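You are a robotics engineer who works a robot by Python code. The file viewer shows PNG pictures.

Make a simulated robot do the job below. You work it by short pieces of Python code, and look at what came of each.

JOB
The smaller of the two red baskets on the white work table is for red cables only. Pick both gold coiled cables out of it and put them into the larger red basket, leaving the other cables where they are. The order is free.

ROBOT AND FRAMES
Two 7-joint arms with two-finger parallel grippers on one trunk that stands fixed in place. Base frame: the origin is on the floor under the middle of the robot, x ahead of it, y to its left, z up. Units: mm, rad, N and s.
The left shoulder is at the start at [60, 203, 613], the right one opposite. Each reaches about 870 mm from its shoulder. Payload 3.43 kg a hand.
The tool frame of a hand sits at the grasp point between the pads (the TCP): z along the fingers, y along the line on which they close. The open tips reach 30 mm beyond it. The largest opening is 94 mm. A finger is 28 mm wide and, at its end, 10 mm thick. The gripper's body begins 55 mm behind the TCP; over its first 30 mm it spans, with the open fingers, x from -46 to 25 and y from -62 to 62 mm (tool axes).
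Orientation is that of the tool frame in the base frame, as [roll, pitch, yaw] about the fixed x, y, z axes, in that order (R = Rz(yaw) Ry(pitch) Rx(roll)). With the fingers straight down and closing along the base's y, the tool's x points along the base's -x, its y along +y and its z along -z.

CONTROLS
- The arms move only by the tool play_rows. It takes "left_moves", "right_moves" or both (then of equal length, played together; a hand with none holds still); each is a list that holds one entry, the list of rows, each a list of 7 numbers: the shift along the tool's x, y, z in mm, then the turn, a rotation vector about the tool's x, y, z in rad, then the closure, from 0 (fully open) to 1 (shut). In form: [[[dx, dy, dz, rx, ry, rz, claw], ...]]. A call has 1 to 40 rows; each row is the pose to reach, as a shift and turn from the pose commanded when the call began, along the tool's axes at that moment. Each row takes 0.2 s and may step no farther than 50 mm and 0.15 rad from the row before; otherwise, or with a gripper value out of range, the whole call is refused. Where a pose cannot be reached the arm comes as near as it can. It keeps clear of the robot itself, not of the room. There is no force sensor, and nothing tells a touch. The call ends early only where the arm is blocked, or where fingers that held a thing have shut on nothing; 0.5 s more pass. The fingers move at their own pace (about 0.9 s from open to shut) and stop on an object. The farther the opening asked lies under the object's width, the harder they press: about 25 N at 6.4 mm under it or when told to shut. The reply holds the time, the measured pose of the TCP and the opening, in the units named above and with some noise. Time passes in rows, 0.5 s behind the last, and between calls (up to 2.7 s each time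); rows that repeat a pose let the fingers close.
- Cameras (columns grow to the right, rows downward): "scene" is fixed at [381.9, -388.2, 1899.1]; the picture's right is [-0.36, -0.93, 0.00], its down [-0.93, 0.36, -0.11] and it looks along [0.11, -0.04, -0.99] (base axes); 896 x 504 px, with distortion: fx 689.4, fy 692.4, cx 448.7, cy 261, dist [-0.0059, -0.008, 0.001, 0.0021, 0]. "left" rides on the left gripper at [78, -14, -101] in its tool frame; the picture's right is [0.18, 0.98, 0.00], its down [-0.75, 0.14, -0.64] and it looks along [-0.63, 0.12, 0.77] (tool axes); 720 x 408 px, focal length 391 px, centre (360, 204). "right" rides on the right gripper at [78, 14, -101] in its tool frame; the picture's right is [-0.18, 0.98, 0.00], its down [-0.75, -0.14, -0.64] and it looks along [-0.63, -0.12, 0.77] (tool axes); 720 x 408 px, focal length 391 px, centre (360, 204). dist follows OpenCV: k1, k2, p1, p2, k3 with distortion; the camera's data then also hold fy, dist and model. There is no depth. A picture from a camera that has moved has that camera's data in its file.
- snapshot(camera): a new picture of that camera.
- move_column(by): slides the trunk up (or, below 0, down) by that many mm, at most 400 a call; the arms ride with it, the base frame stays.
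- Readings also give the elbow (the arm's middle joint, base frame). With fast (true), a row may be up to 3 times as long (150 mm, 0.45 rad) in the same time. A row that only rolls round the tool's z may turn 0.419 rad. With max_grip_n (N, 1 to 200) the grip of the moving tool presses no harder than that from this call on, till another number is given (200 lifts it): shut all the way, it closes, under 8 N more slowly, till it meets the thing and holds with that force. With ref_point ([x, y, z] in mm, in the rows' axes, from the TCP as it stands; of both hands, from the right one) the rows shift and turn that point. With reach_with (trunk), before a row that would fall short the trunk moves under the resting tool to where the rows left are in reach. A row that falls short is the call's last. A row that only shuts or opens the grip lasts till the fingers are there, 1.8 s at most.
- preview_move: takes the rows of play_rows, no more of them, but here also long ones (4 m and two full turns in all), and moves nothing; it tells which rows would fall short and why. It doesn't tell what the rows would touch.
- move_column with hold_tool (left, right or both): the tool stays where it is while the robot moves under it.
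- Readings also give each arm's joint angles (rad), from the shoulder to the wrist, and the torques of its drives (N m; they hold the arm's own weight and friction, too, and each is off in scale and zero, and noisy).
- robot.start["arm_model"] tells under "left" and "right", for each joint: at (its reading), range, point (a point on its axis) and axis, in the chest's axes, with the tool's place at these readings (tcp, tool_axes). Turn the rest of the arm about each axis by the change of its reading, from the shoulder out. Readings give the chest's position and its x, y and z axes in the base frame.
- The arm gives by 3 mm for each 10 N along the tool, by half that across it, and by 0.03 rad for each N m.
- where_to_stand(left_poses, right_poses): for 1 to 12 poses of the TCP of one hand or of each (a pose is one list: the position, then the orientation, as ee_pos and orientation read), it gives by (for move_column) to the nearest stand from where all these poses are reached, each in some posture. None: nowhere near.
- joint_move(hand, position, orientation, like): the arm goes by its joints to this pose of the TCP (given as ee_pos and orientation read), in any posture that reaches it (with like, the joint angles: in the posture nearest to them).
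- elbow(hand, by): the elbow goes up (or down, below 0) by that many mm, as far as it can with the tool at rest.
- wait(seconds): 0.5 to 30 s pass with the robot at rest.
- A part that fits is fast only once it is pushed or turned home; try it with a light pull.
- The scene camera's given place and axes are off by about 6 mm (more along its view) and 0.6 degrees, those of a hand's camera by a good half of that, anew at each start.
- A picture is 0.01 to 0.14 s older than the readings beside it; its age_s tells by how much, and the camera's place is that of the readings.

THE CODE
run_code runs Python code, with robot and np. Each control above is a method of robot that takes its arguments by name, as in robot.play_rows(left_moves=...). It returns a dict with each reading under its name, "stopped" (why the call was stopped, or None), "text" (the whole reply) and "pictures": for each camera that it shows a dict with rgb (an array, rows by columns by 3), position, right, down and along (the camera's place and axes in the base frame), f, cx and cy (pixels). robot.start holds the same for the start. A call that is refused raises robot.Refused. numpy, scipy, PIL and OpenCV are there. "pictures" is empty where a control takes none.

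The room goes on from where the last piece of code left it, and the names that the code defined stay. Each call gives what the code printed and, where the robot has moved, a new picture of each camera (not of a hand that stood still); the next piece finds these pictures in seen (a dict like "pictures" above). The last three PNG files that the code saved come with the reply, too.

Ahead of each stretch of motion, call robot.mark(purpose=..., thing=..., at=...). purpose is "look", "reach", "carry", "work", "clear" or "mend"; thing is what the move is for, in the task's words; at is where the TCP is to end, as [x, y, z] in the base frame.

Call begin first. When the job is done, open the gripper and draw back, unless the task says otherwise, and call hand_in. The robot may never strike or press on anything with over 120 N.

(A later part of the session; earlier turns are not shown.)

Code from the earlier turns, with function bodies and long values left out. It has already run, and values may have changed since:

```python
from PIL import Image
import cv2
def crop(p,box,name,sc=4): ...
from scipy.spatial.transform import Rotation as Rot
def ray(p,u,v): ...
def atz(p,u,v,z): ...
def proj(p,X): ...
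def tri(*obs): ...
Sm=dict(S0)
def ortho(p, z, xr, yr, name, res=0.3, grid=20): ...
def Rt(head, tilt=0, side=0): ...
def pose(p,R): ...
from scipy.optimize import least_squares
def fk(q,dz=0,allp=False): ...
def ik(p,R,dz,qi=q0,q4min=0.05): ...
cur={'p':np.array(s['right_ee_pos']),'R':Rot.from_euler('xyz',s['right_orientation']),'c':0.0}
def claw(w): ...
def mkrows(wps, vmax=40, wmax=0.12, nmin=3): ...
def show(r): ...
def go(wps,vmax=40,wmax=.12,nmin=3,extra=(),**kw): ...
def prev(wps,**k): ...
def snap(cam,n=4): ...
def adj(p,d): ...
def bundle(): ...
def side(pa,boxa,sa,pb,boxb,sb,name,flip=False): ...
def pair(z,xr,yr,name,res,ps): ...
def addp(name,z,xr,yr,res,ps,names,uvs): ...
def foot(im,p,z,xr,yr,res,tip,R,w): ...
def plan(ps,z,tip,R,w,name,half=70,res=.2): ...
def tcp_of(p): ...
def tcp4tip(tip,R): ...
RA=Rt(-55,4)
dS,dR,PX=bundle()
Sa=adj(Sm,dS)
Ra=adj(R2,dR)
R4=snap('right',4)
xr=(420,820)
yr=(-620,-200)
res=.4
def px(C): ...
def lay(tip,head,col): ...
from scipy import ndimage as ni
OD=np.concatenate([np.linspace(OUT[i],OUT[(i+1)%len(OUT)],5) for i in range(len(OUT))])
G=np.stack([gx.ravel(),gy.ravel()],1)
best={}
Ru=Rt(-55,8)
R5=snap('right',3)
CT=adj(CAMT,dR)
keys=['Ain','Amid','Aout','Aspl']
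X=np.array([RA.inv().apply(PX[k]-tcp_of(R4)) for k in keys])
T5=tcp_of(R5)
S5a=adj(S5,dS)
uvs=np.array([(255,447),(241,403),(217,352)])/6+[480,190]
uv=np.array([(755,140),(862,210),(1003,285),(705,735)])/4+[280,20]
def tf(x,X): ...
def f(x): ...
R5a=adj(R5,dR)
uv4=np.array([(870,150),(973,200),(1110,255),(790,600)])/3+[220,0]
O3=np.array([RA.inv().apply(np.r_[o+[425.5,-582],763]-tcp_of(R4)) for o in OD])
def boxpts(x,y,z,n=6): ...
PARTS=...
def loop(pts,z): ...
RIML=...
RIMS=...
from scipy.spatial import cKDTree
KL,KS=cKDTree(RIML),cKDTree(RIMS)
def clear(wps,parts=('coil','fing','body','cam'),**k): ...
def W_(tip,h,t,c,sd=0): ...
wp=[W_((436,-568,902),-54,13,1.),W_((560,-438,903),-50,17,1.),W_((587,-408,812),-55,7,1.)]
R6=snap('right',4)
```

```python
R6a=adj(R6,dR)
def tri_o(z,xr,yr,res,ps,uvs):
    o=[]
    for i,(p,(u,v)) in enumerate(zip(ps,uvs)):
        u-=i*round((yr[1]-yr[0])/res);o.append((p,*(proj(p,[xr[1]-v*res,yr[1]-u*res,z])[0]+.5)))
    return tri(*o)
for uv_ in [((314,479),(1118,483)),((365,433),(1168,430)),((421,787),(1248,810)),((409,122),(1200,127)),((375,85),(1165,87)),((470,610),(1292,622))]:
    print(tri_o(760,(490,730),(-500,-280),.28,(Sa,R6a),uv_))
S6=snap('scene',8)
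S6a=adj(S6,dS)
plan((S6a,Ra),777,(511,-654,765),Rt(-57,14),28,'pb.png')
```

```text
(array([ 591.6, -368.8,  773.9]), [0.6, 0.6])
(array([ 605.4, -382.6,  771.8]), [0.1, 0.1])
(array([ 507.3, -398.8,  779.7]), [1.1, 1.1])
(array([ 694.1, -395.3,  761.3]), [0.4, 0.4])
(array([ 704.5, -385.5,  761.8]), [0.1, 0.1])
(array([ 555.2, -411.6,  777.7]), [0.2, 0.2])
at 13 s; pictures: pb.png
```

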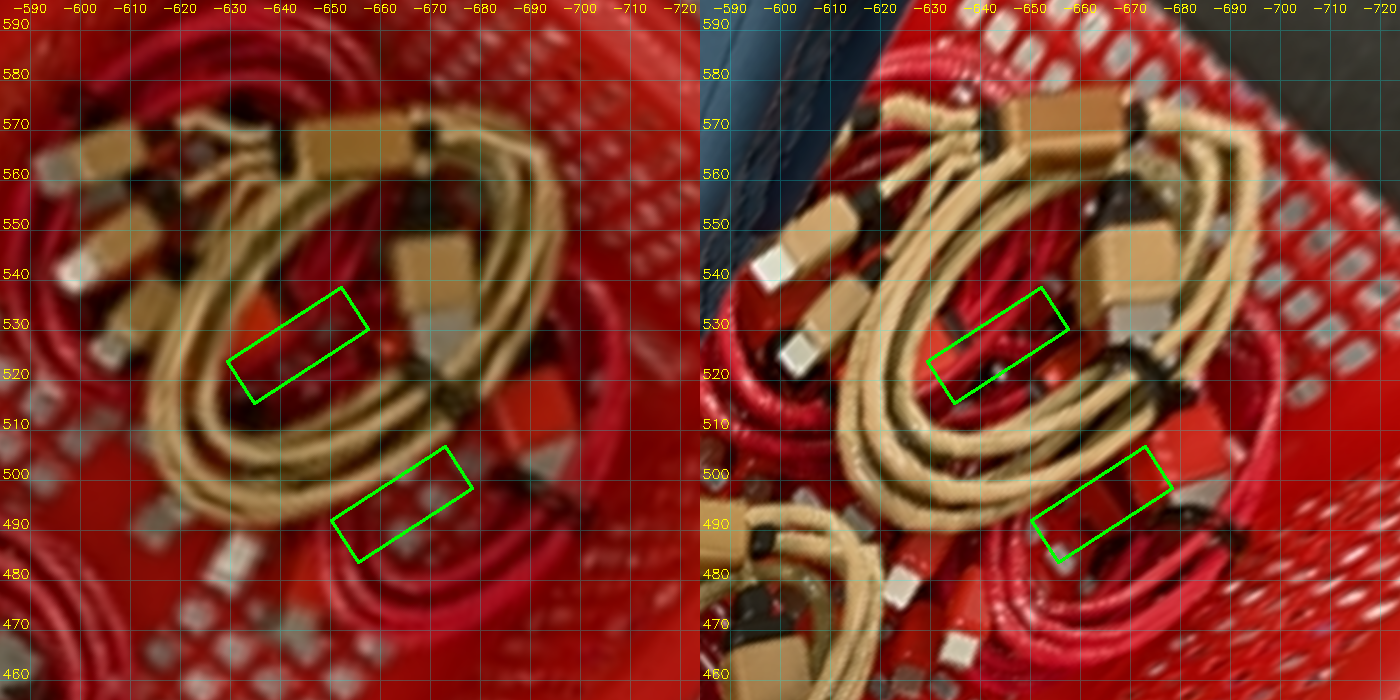

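```python
def sdf(poly):
    m=np.zeros((1000,1050),np.uint8);cv2.fillPoly(m,[px(np.array(poly,float))],1);return (ni.distance_transform_edt(m)-ni.distance_transform_edt(1-m))*res
base=[(548,-292),(570,-272),(590,-274),(698,-372),(689,-384),(679,-396),(672,-412),(666,-438),(652,-445),(630,-456),(620,-478),(606,-505),(598,-510),(540,-445),(575,-443),(600,-440),(598,-414)]
hi_=base+[(596,-400),(610,-384),(608,-377),(595,-364),(583,-354),(562,-347),(540,-320),(530,-312)]
lo_=base+[(593,-400),(572,-390),(562,-347),(540,-320),(530,-312)]
SH,SL=sdf(hi_),sdf(lo_)
OT=O3.copy();OT[:,0]-=3
OC=OT*[1,.75,1]
FG=boxpts((-14,14),(-30,0),(30,30),3)
for h in range(-90,40,10):
    R=Rt(h,0);vs=[]
    for pts,S_ in ((np.r_[OC,FG],SH),(OT,SL)):
        C=(G[:,None]+R.apply(pts)[None,:,:2]).reshape(-1,2);P=px(C)
        vs.append(S_[np.clip(P[:,1],0,999),np.clip(P[:,0],0,1049)].reshape(len(G),-1).min(1))
    v=np.minimum(vs[0],vs[1]+3);i=v.argmax();best[h]=G[i]
    print(h,G[i],vs[0][i].round(1),vs[1][i].round(1),np.linalg.norm(G[i]-[62,-203]).round())
im=ortho(Sa,745,xr,yr,None,res=res,grid=20);cv2.polylines(im,[px(np.array(hi_,float))],True,(255,255,255),1)
for pts,col in ((OC,(0,255,0)),(OT,(255,255,0))): cv2.polylines(im,[px(Rt(10,0).apply(pts)[:,:2]+best[10])],True,col,2)
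Image.fromarray(im).save('lay.png')
```

```text
-90 [ 618. -386.] -15.2 -17.3 585.0
-80 [ 614. -404.] -14.4 -17.2 587.0
-70 [ 616. -404.] -12.8 -14.4 589.0
-60 [ 618. -408.] -12.1 -16.7 593.0
-50 [ 616. -408.] -13.6 -16.7 591.0
-40 [ 612. -424.] -13.1 -15.5 593.0
-30 [ 614. -428.] -12.8 -15.5 596.0
-20 [ 618. -422.] -13.0 -13.6 598.0
-10 [ 634. -400.] -11.3 -12.2 605.0
0 [ 630. -414.] -8.3 -4.1 606.0
10 [ 640. -408.] -4.0 -6.2 613.0
20 [ 650. -412.] -6.8 -9.5 624.0
30 [ 652. -408.] -10.2 -11.9 625.0
at 13 s; pictures: lay.png
```

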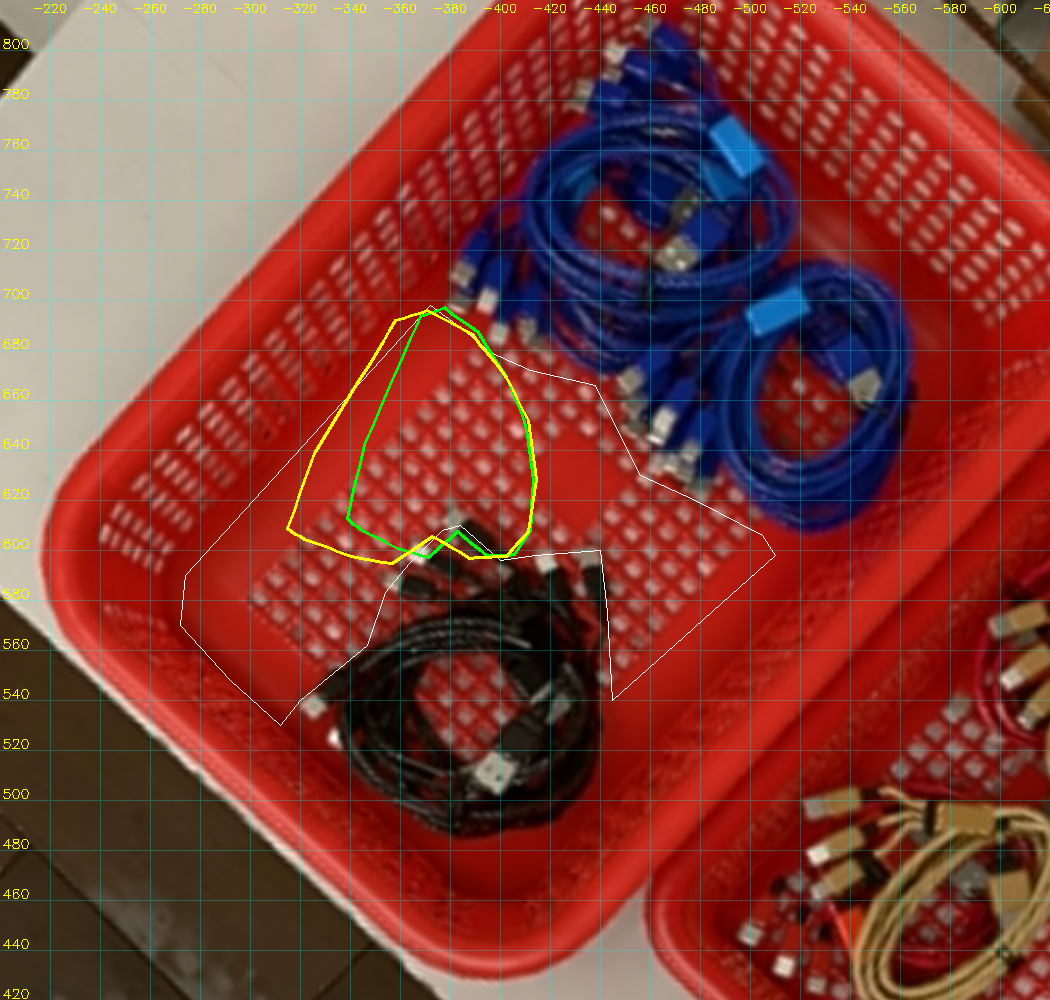

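```python
PARTS['coil']=OC
wp=[W_((625,-412,806),-12,15,1.),W_((648,-408,792),11,16,1.),W_((646,-408,762),10,11,1.),W_((640,-409,750),10,9,1.)]
clear(wp,vmax=18,wmax=.14)
```

```text
{'coilL': 55, 'coilS': 121, 'fingL': 73, 'fingS': 97, 'bodyL': 32, 'bodyS': 94, 'camL': 37, 'camS': 61} reach 653
13 every row is in reach
at 13 s; pictures: scene
```

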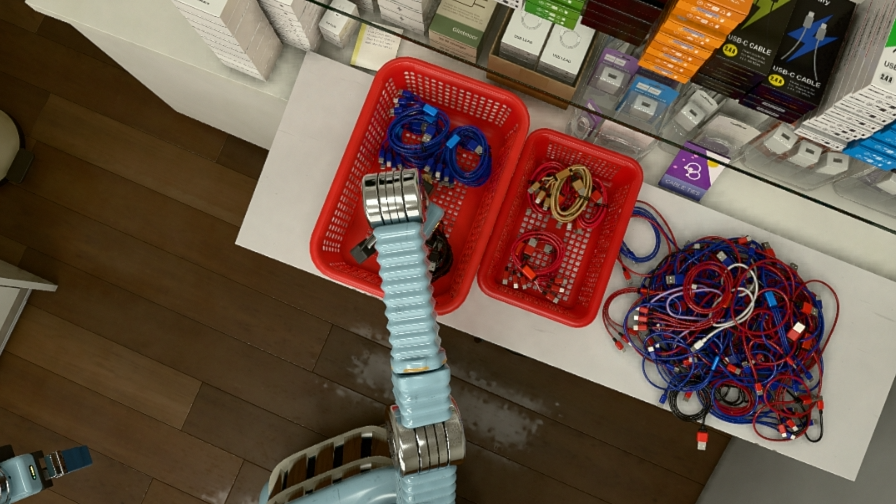

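```python
robot.mark(purpose='carry',thing='first gold coiled cable to the larger red basket',at=[float(x) for x in wp[-1][0]])
r=go(wp,vmax=18,wmax=.14)
R7=snap('right',3);print(tcp_of(R7),cur['p'])
crop(R7,(200,0,660,290),'r7.png',3)
```

```text
{'stopped': None, 't': 15.6, 'right_ee_pos': [634.8, -409.8, 780.5], 'right_orientation': [3.138, 0.16, -2.965], 'right_grip_width': 10.1, 'right_joint angles': [0.187, 0.696, 0.007, 0.644, -0.283, 1.576, -0.421], 'right_joint torques': [-4.61, -16.66, 1.18, -5.63, -0.22, 0.12, 0.0], 'right_elbow': [303.3, -326.3, 905.3], 'chest position': [3.2, 0.2, 692.8]}
[ 633.79353766 -410.16588613  780.27869921] [ 635.37826378 -409.81493679  779.63065022]
at 16 s; pictures: scene, right, r7.png
```

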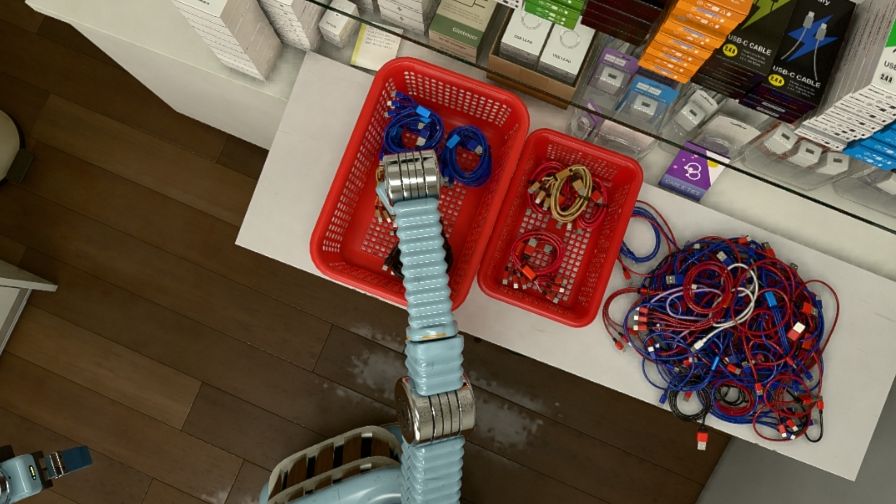

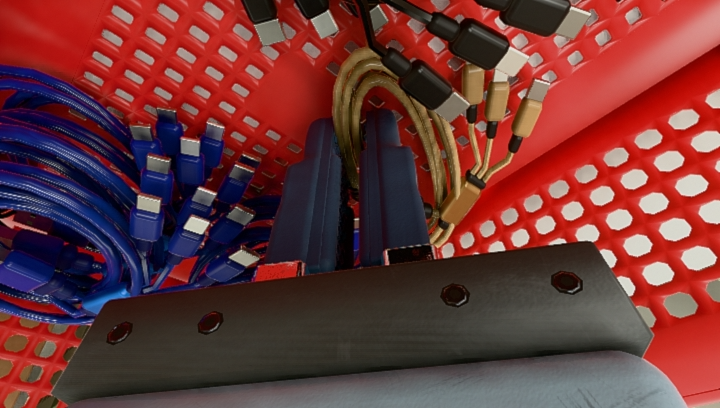

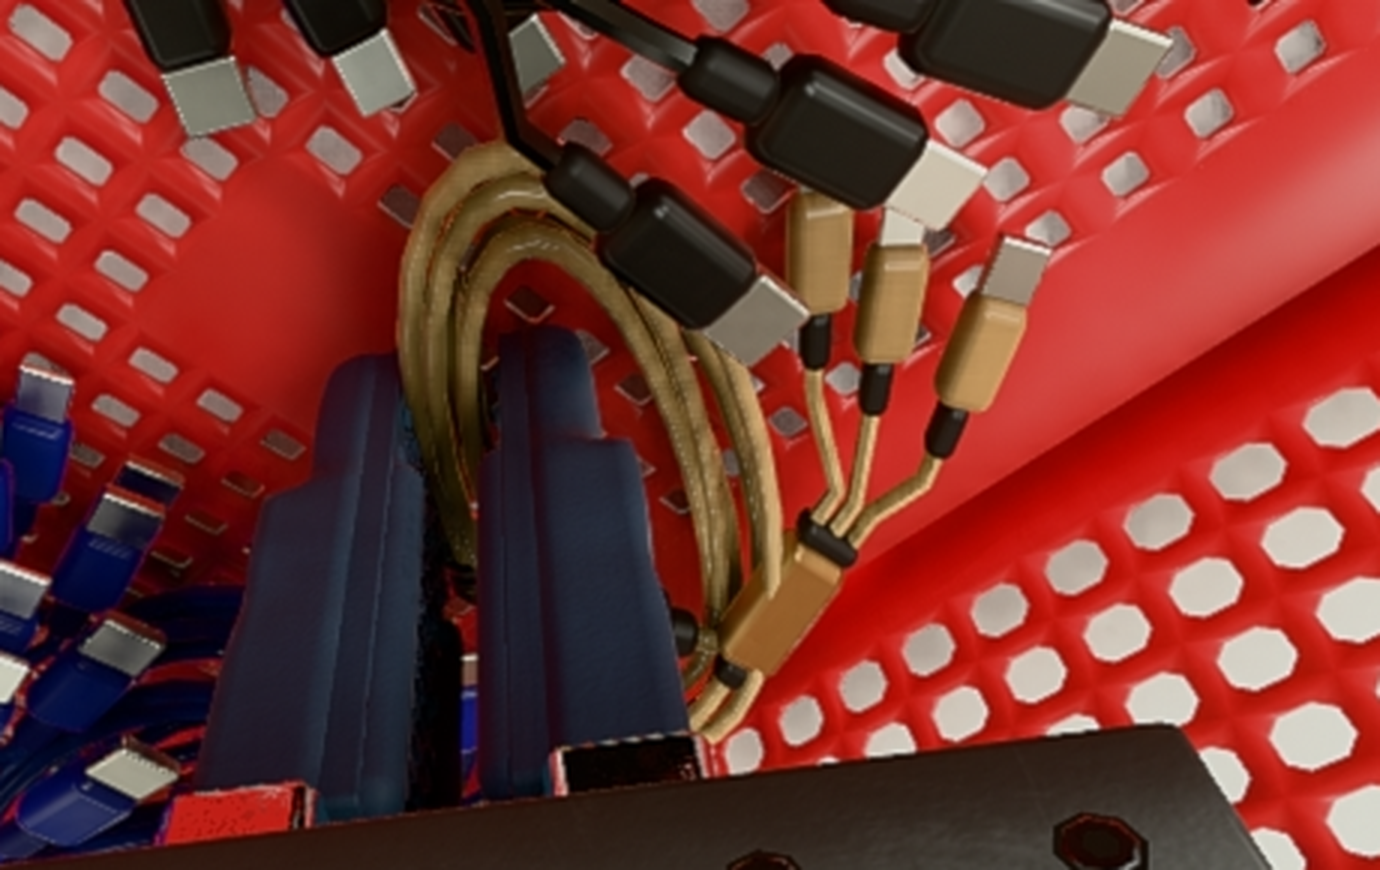

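```python
S7=snap('scene',8)
side(Sm,(365,80,505,200),6,S7,(365,80,505,200),6,'cmp.png')
```

```text
at 16 s; pictures: cmp.png
```

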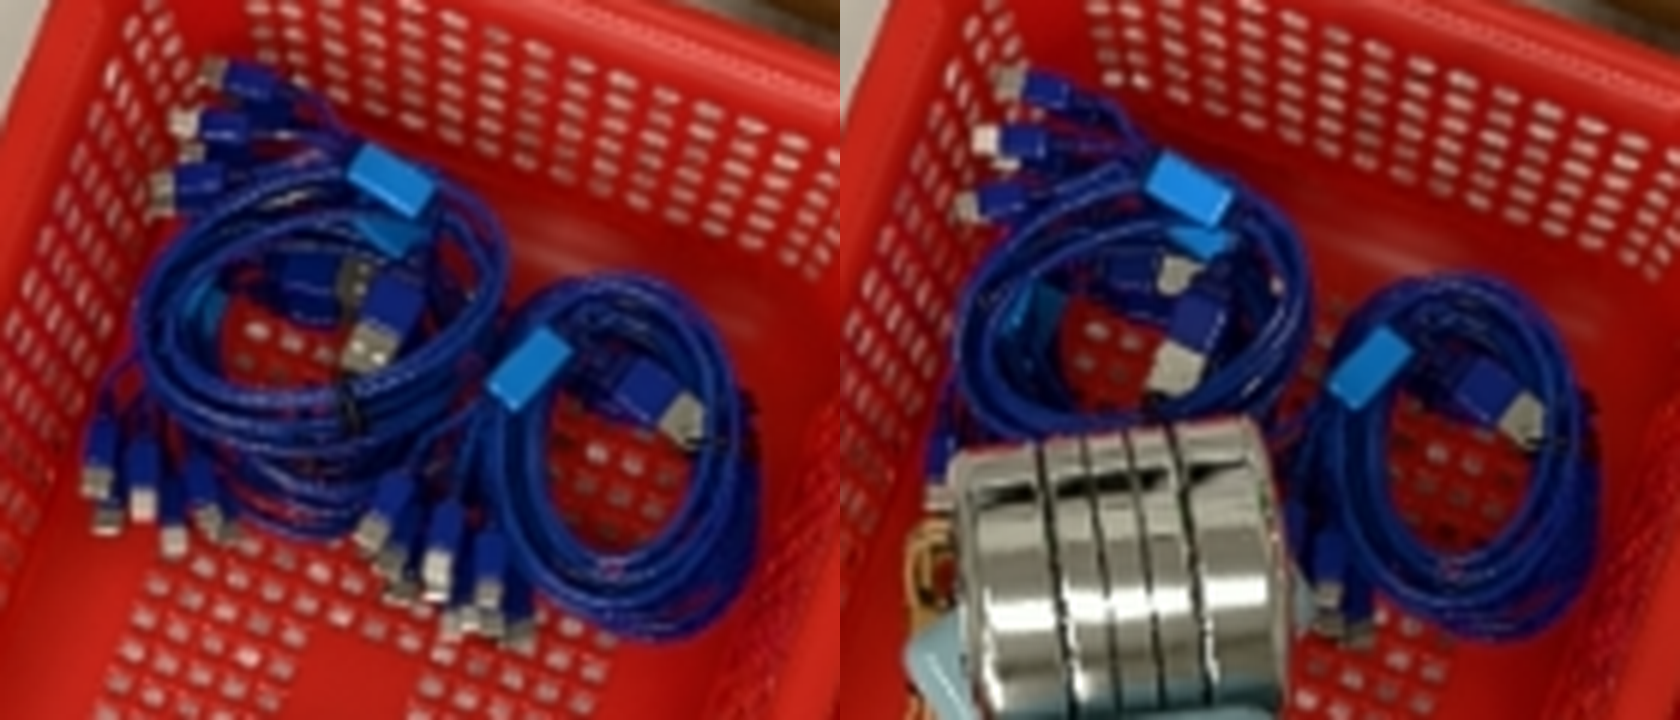

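```python
wp=[W_((637,-409.5,780),10,11,claw(28)),W_((622,-416,825),0,17,claw(28))]
robot.mark(purpose='clear',thing='first gold coiled cable in the larger red basket',at=[float(x) for x in wp[-1][0]])
cur['c']=claw(28)
rows,W=mkrows(wp,vmax=22)
rows=[[0,0,0,0,0,0,claw(28)]]+rows
r=robot.play_rows(right_moves=[rows]);show(r);cur.update(p=wp[-1][0],R=wp[-1][1])
```

```text
{'stopped': None, 't': 17.6, 'right_ee_pos': [611.8, -416.6, 853.0], 'right_orientation': [3.136, 0.296, -3.141], 'right_grip_width': 28.3, 'right_joint angles': [0.154, 0.534, -0.012, 0.719, -0.269, 1.525, -0.253], 'right_joint torques': [-5.31, -16.24, 2.07, -6.52, 0.21, -0.31, -0.06], 'right_elbow': [262.6, -328.6, 943.0], 'chest position': [3.3, -0.0, 692.7]}
at 18 s; pictures: scene, right
```

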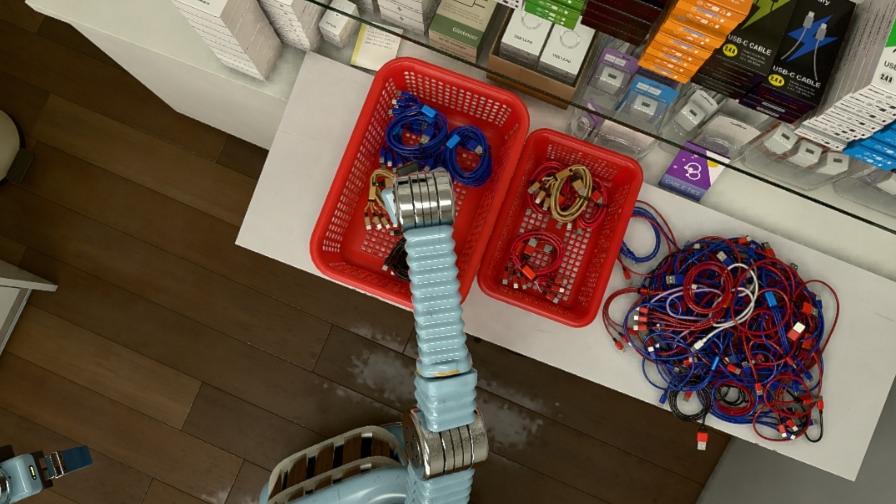

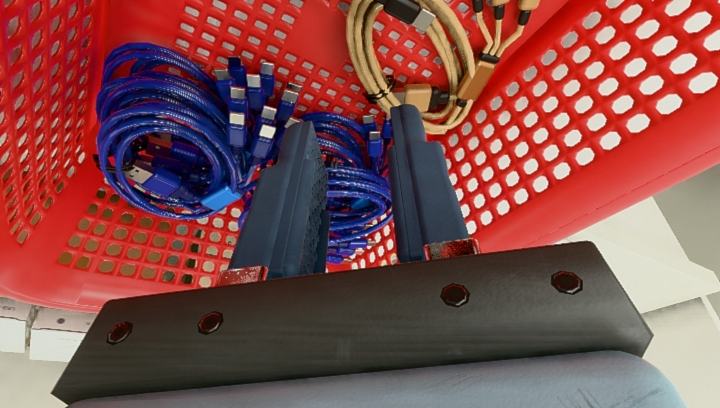

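```python
R8=snap('right',3)
RB=Rt(-58,15);TB=np.array([509,-654,770.])
wp=[W_((597,-435,890),-15,22,claw(28)),W_((505,-610,895),-55,23,claw(28)),W_((505.5,-648,803),-58,17,claw(28))]
clear(wp,parts=('fing','body','cam'),vmax=40,wmax=.14)
plan((S6a,Ra),778,TB,RB,28,'pb.png')
```

```text
{'fingL': 41, 'fingS': 46, 'bodyL': 60, 'bodyS': 68, 'camL': 57, 'camS': 71} reach 654
11 every row is in reach
at 18 s; pictures: scene, pb.png
```

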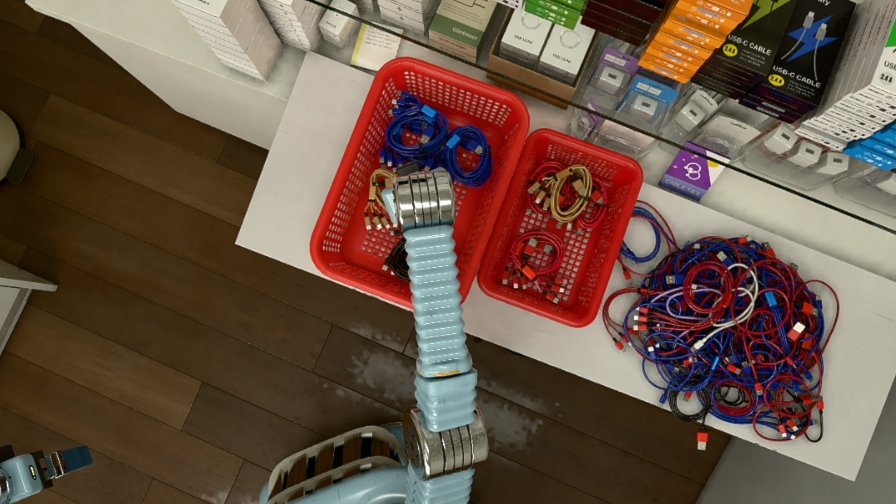

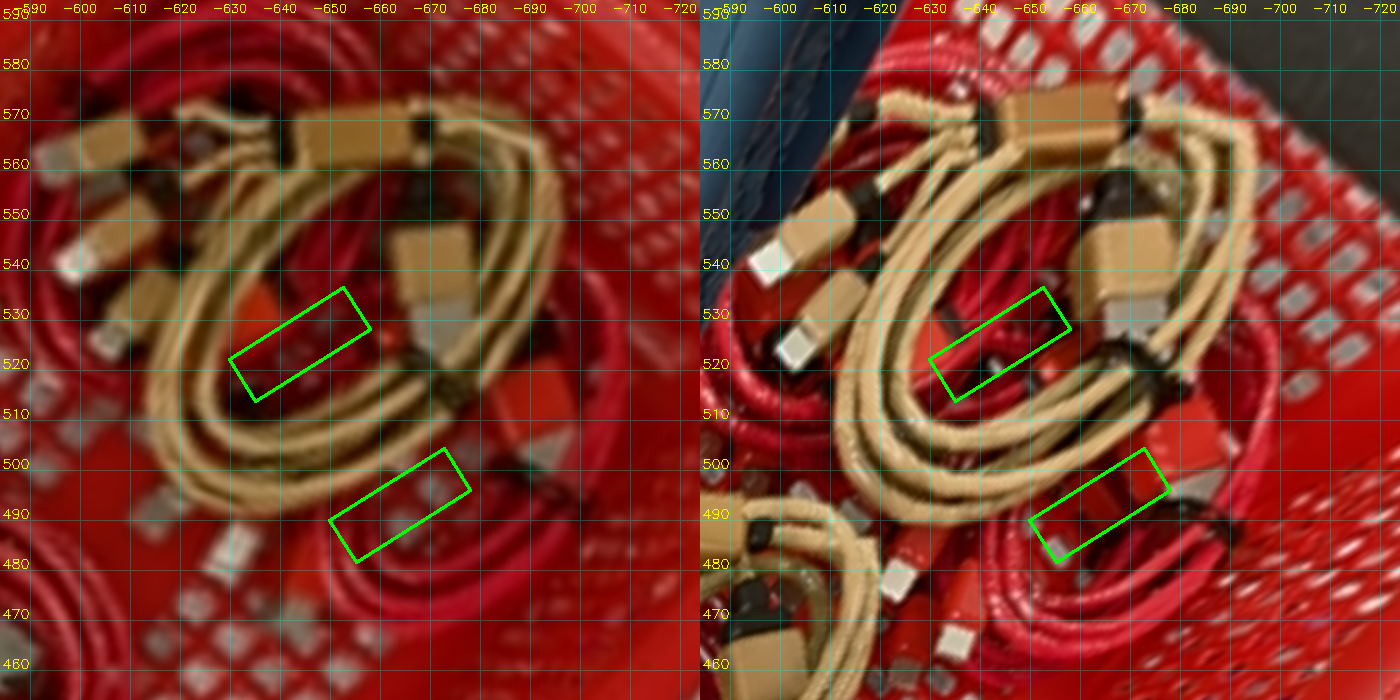

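```python
robot.mark(purpose='reach',thing='second gold coiled cable in the smaller red basket',at=[float(x) for x in tcp4tip(TB,RB)])
r=go(wp,vmax=40,wmax=.14)
R9=snap('right',6);S9=snap('scene',6);print(tcp_of(R9),cur['p'])
R9a=adj(R9,dR)
crop(R9,(220,20,600,280),'r9.png',4)
plan((S6a,R9a),778,TB,RB,28,'pb.png')
plan((S6a,R9a),764,TB,RB,28,'pb2.png')
```

```text
{'stopped': None, 't': 20.4, 'right_ee_pos': [498.0, -642.7, 830.4], 'right_orientation': [3.141, 0.291, 2.124], 'right_grip_width': 28.3, 'right_joint angles': [0.457, 0.536, -0.248, 0.592, -0.239, 1.524, 0.298], 'right_joint torques': [-5.4, -17.62, 0.83, -6.93, -0.08, -0.42, 0.03], 'right_elbow': [242.0, -392.2, 920.7], 'chest position': [3.1, -0.3, 692.7]}
[ 500.30321631 -640.31875108  831.11821262] [ 500.85199804 -640.56164197  831.68914268]
at 20 s; pictures: scene, right, r9.png, pb.png, pb2.png
```

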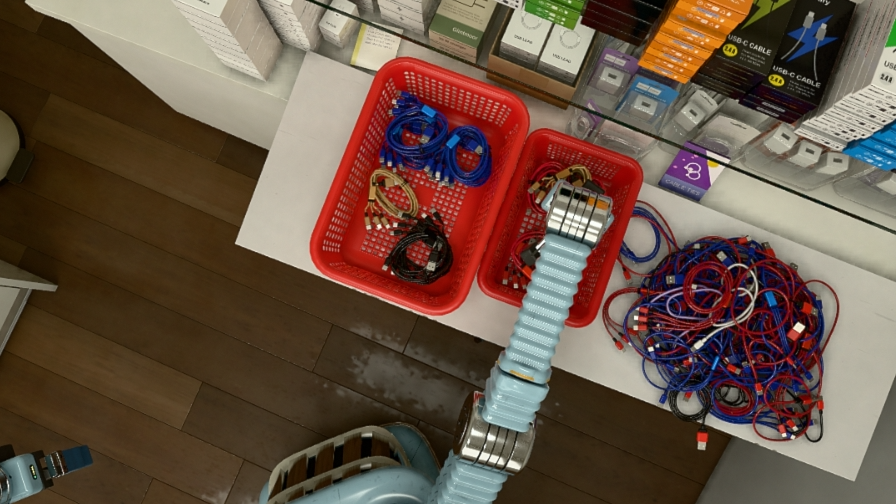

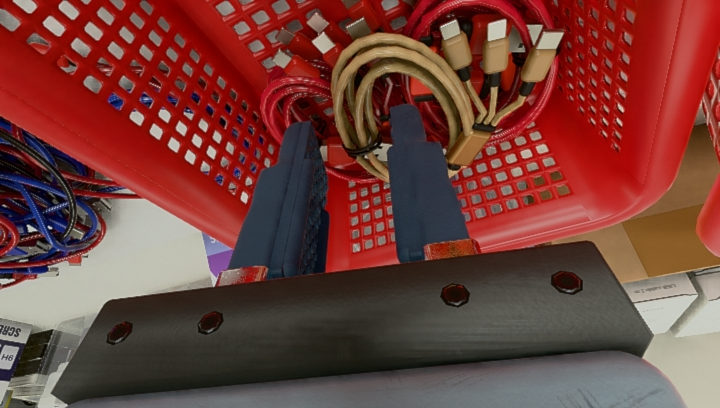

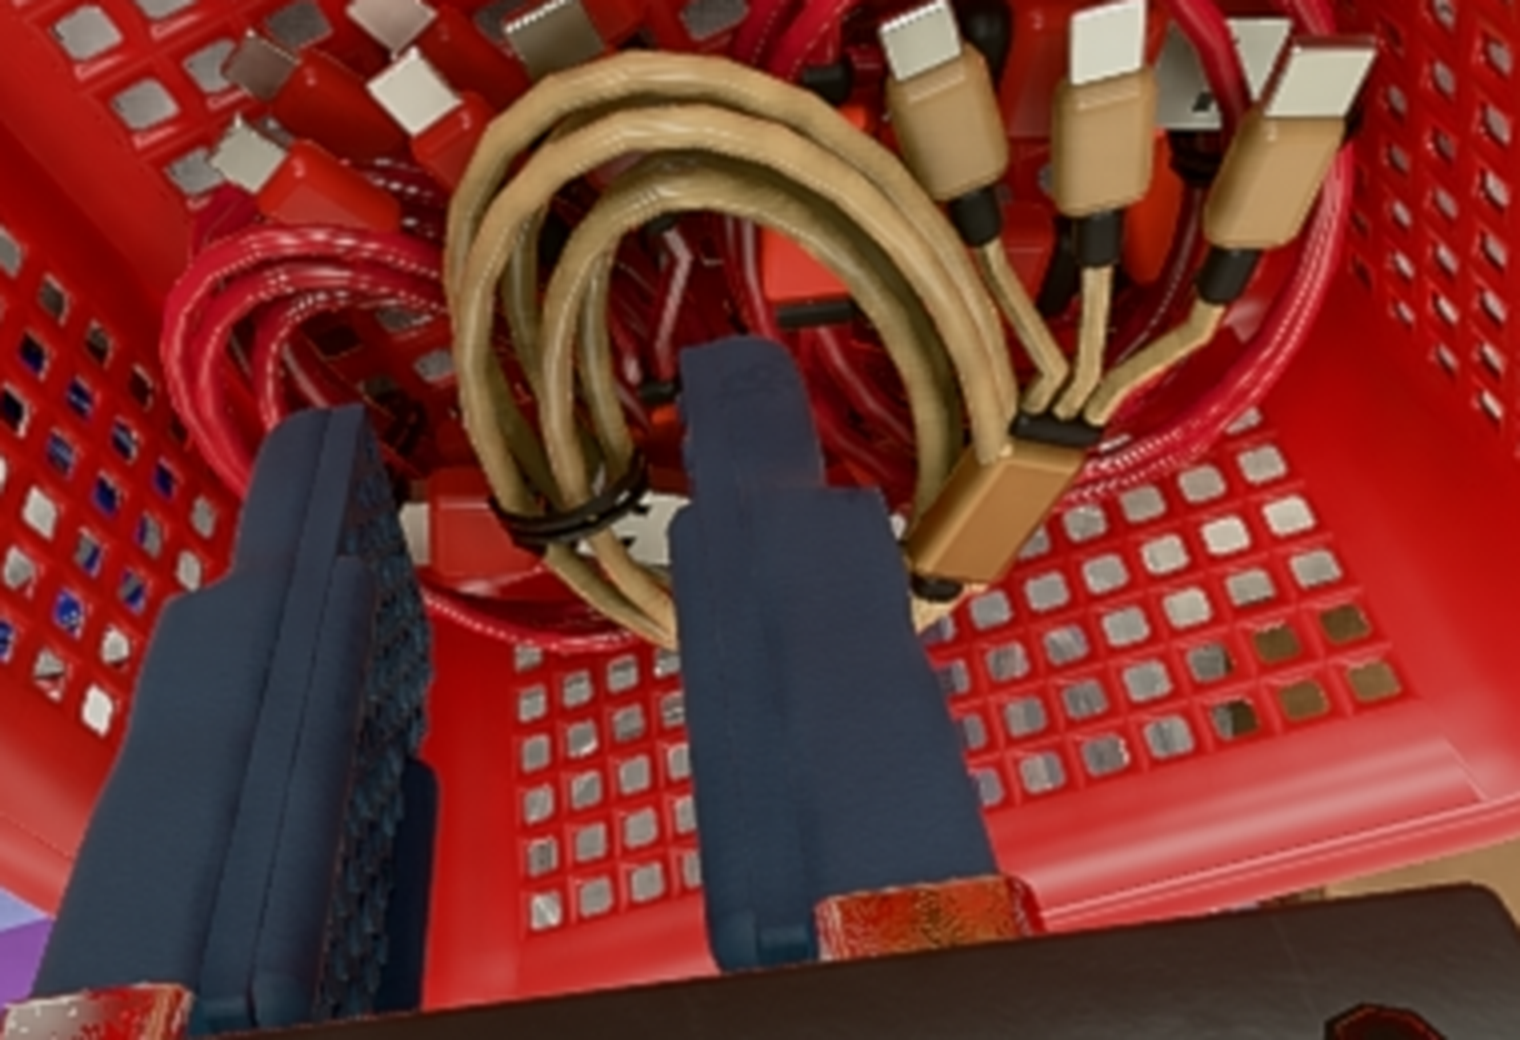

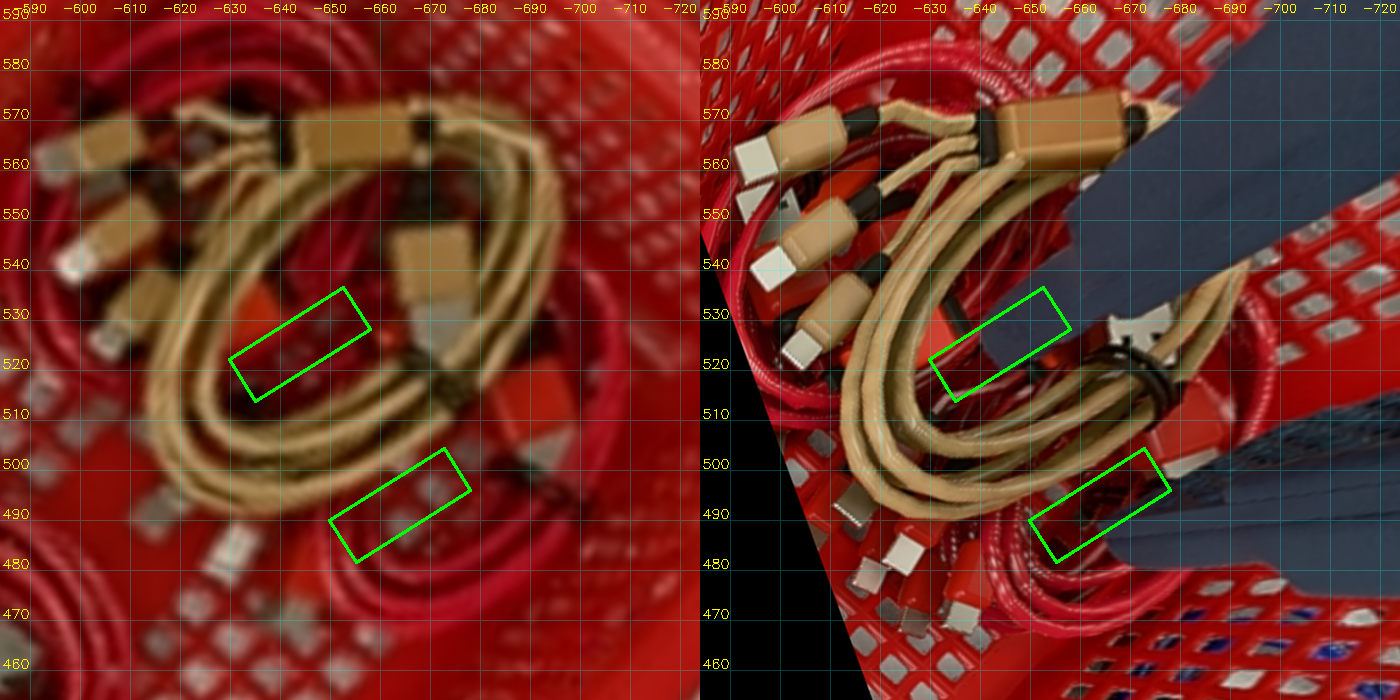

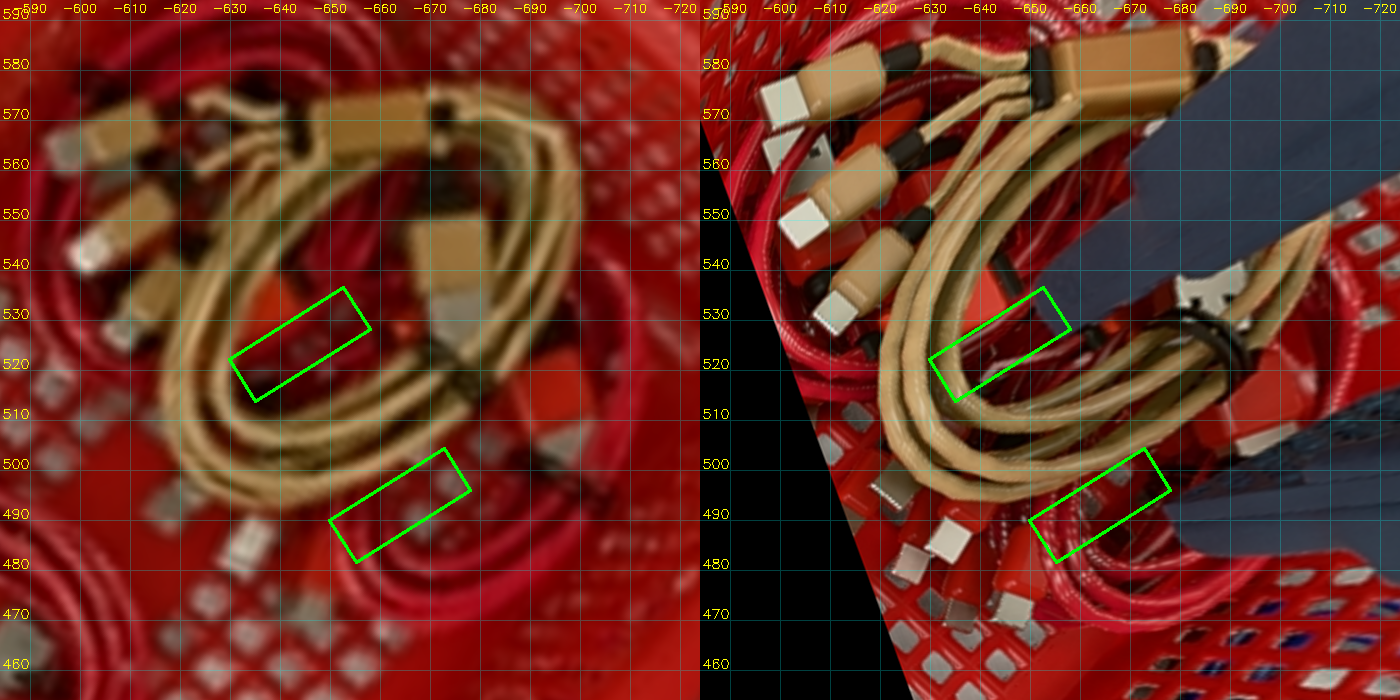

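```python
TB=np.array([509.6,-655.5,770.3])
wp=[(tcp4tip(TB,RB),RB,claw(28))]
t=prev(wp,vmax=12,nmin=4)
if 'every row' in t:
    r=go(wp,vmax=12,nmin=4,extra=[1.0],max_grip_n=14)
    R10=snap('right',4);print(tcp_of(R10),cur['p'])
    crop(R10,(220,20,640,280),'r10.png',3)
```

```text
5 every row is in reach
{'stopped': None, 't': 23.0, 'right_ee_pos': [503.4, -648.5, 798.8], 'right_orientation': [3.141, 0.26, 2.123], 'right_grip_width': 15.5, 'right_joint angles': [0.492, 0.581, -0.243, 0.592, -0.215, 1.506, 0.29], 'right_joint torques': [-4.33, -14.89, 0.86, -4.73, 0.3, -0.41, 0.02], 'right_elbow': [250.7, -399.4, 901.1], 'chest position': [2.9, -0.0, 692.7]}
[ 504.80509049 -650.48128207  800.32937706] [ 505.48540406 -648.91527005  799.27777479]
at 23 s; pictures: scene, right, r10.png
```

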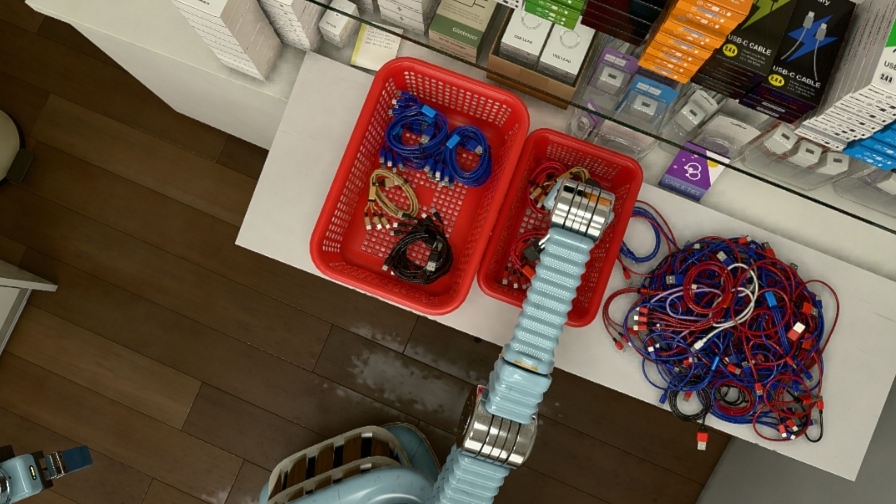

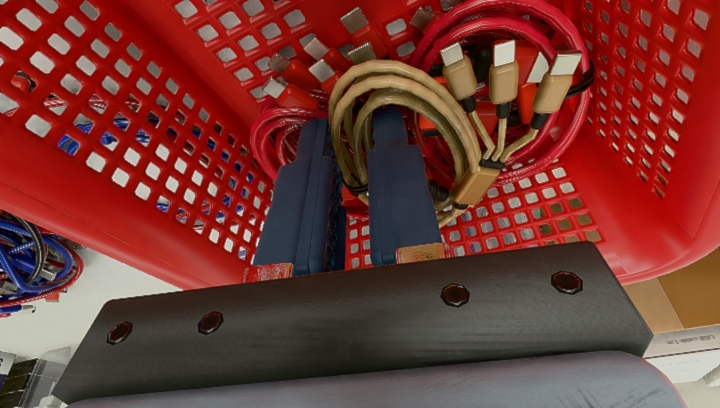

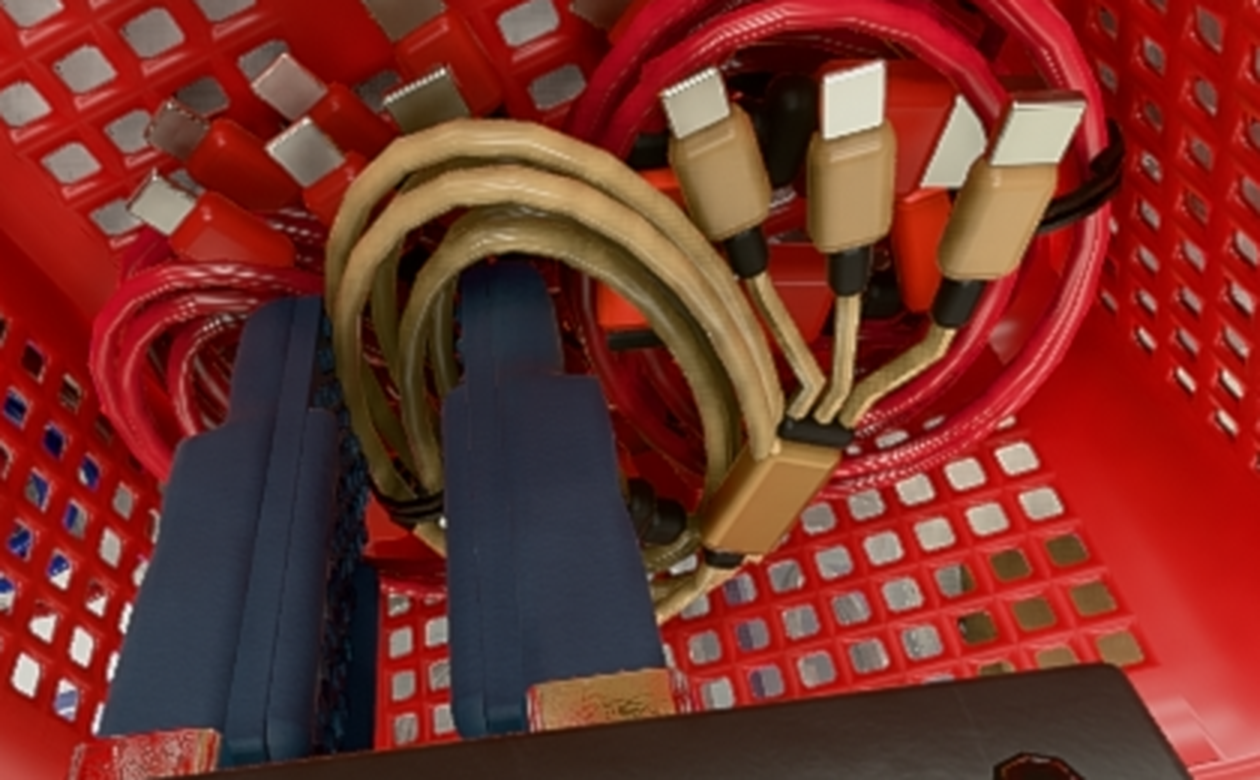

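```python
OUTB=np.array([(491,-637),(495,-622),(508,-614),(521,-604),(538,-596),(558,-591),(566,-592),(574,-622),(573,-665),(572,-682),(563,-694),(545,-697),(524,-686),(507,-672),(496,-655)],float)
ODB=np.concatenate([np.linspace(OUTB[i],OUTB[(i+1)%len(OUTB)],5) for i in range(len(OUTB))])
OB=np.array([RB.inv().apply(np.r_[o,766]-cur['p']) for o in ODB]);PARTS['coil']=OB
wp=[W_((503,-648,808),-58,17,1.),W_((481,-627,862),-57,20,1.)]
clear(wp,vmax=22)
robot.mark(purpose='carry',thing='second gold coiled cable to the larger red basket',at=[592.,-398.,806.])
r=go(wp,vmax=22)
R11=snap('right',3);crop(R11,(220,20,640,280),'r11.png',3)
S9a=adj(S9,dS)
im=ortho(S9a,765,xr,yr,None,res=res,grid=20)
for tip,h,col in (((596,-404),-55,(0,255,0)),((600,-410),-25,(255,255,0))):
    R=Rt(h,15);cv2.polylines(im,[px((R.apply(OB)+tcp4tip((*tip,777),R))[:,:2])],True,col,2)
Image.fromarray(im).save('lay.png')
```

```text
{'coilL': 39, 'coilS': 24, 'fingL': 90, 'fingS': 43, 'bodyL': 53, 'bodyS': 41, 'camL': 49, 'camS': 50} reach 653
7 every row is in reach
{'stopped': 'stopped in row 7 (right hand): the held thing left the tool; the commanded pose is now the measured one', 't': 25.4, 'right_ee_pos': [474.3, -618.9, 888.3], 'right_orientation': [-3.141, 0.344, 2.143], 'right_grip_width': 0.0, 'right_joint angles': [0.367, 0.403, -0.267, 0.663, -0.298, 1.552, 0.304], 'right_joint torques': [-4.74, -16.08, 0.68, -6.39, -0.12, -0.54, 0.0], 'right_elbow': [213.3, -371.8, 952.3], 'chest position': [3.2, -0.3, 692.7]}
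at 25 s; pictures: scene, right, r11.png, lay.png
```

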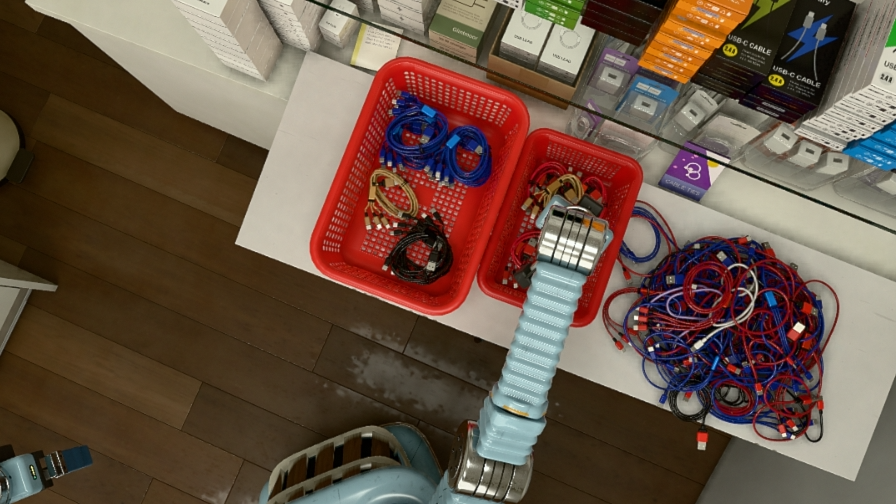

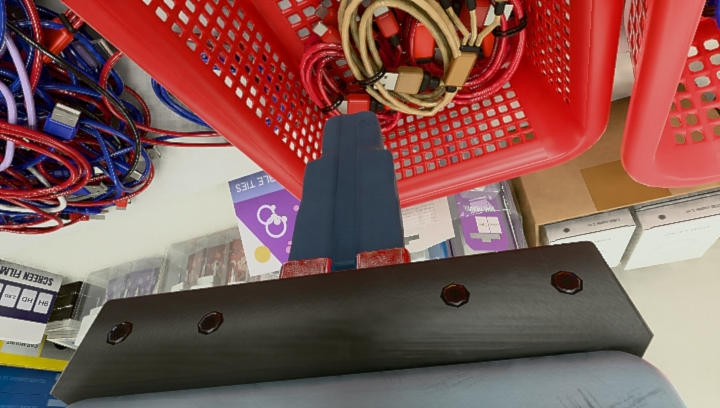

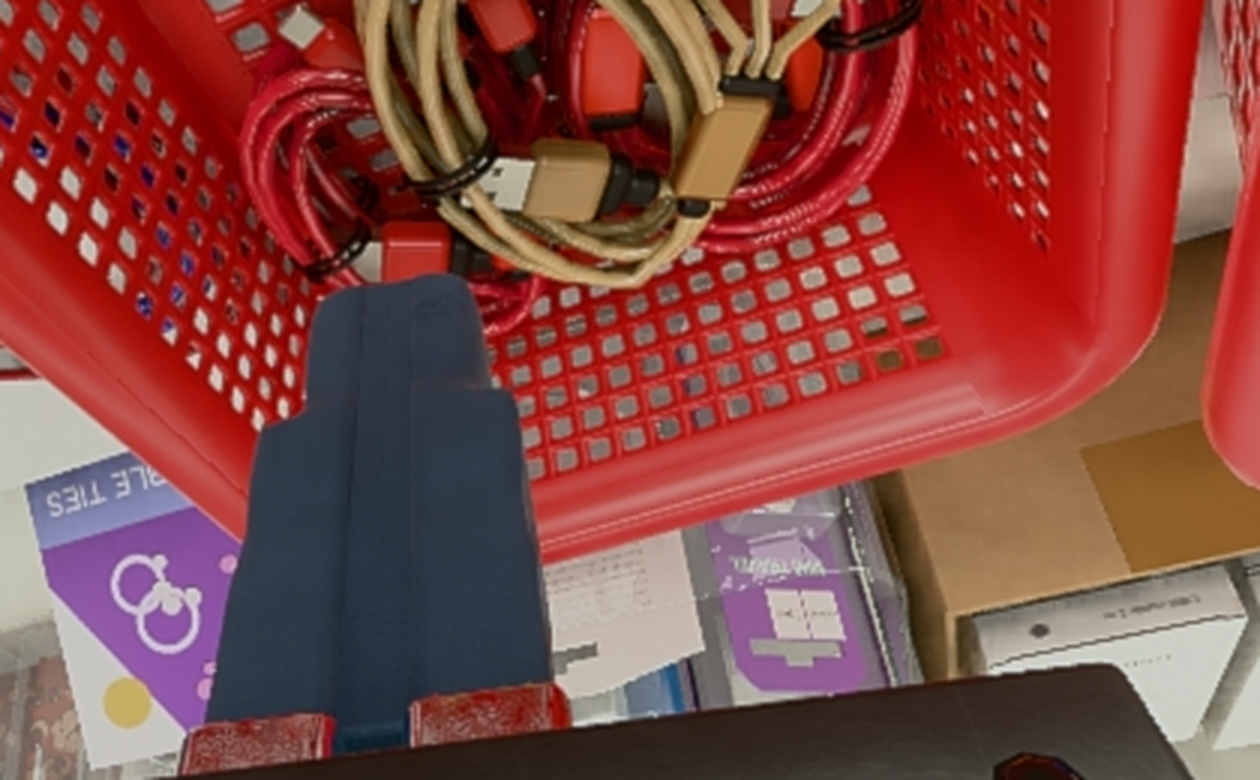

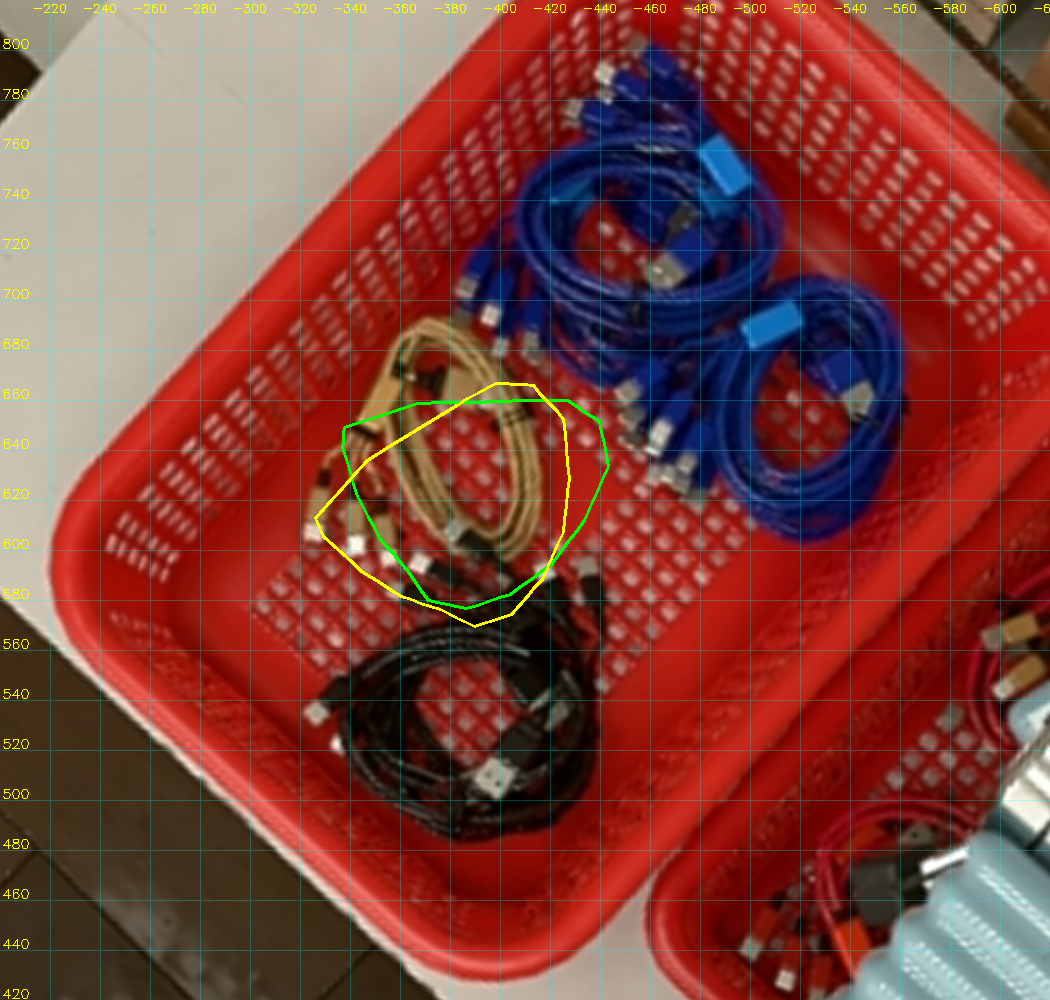

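```python
S11=snap('scene',8);S11a=adj(S11,dS);R11a=adj(R11,dR)
cur['R']=Rot.from_euler('xyz',r['right_orientation']);print(tcp_of(R11),cur['p'])
cur['p']=(np.array(r['right_ee_pos'])+tcp_of(R11))/2
plan((S11a,R11a),778,(497,-640,765),RB,28,'pb.png')
plan((S6a,R11a),762,(497,-640,765),RB,28,'pb2.png')
side(S6,(500,150,630,300),6,S11,(500,150,630,300),6,'cmp.png')
```

```text
[ 474.98419404 -618.38129411  888.13102046] [ 475.41167438 -618.39473316  890.19077862]
at 25 s; pictures: pb.png, pb2.png, cmp.png
```

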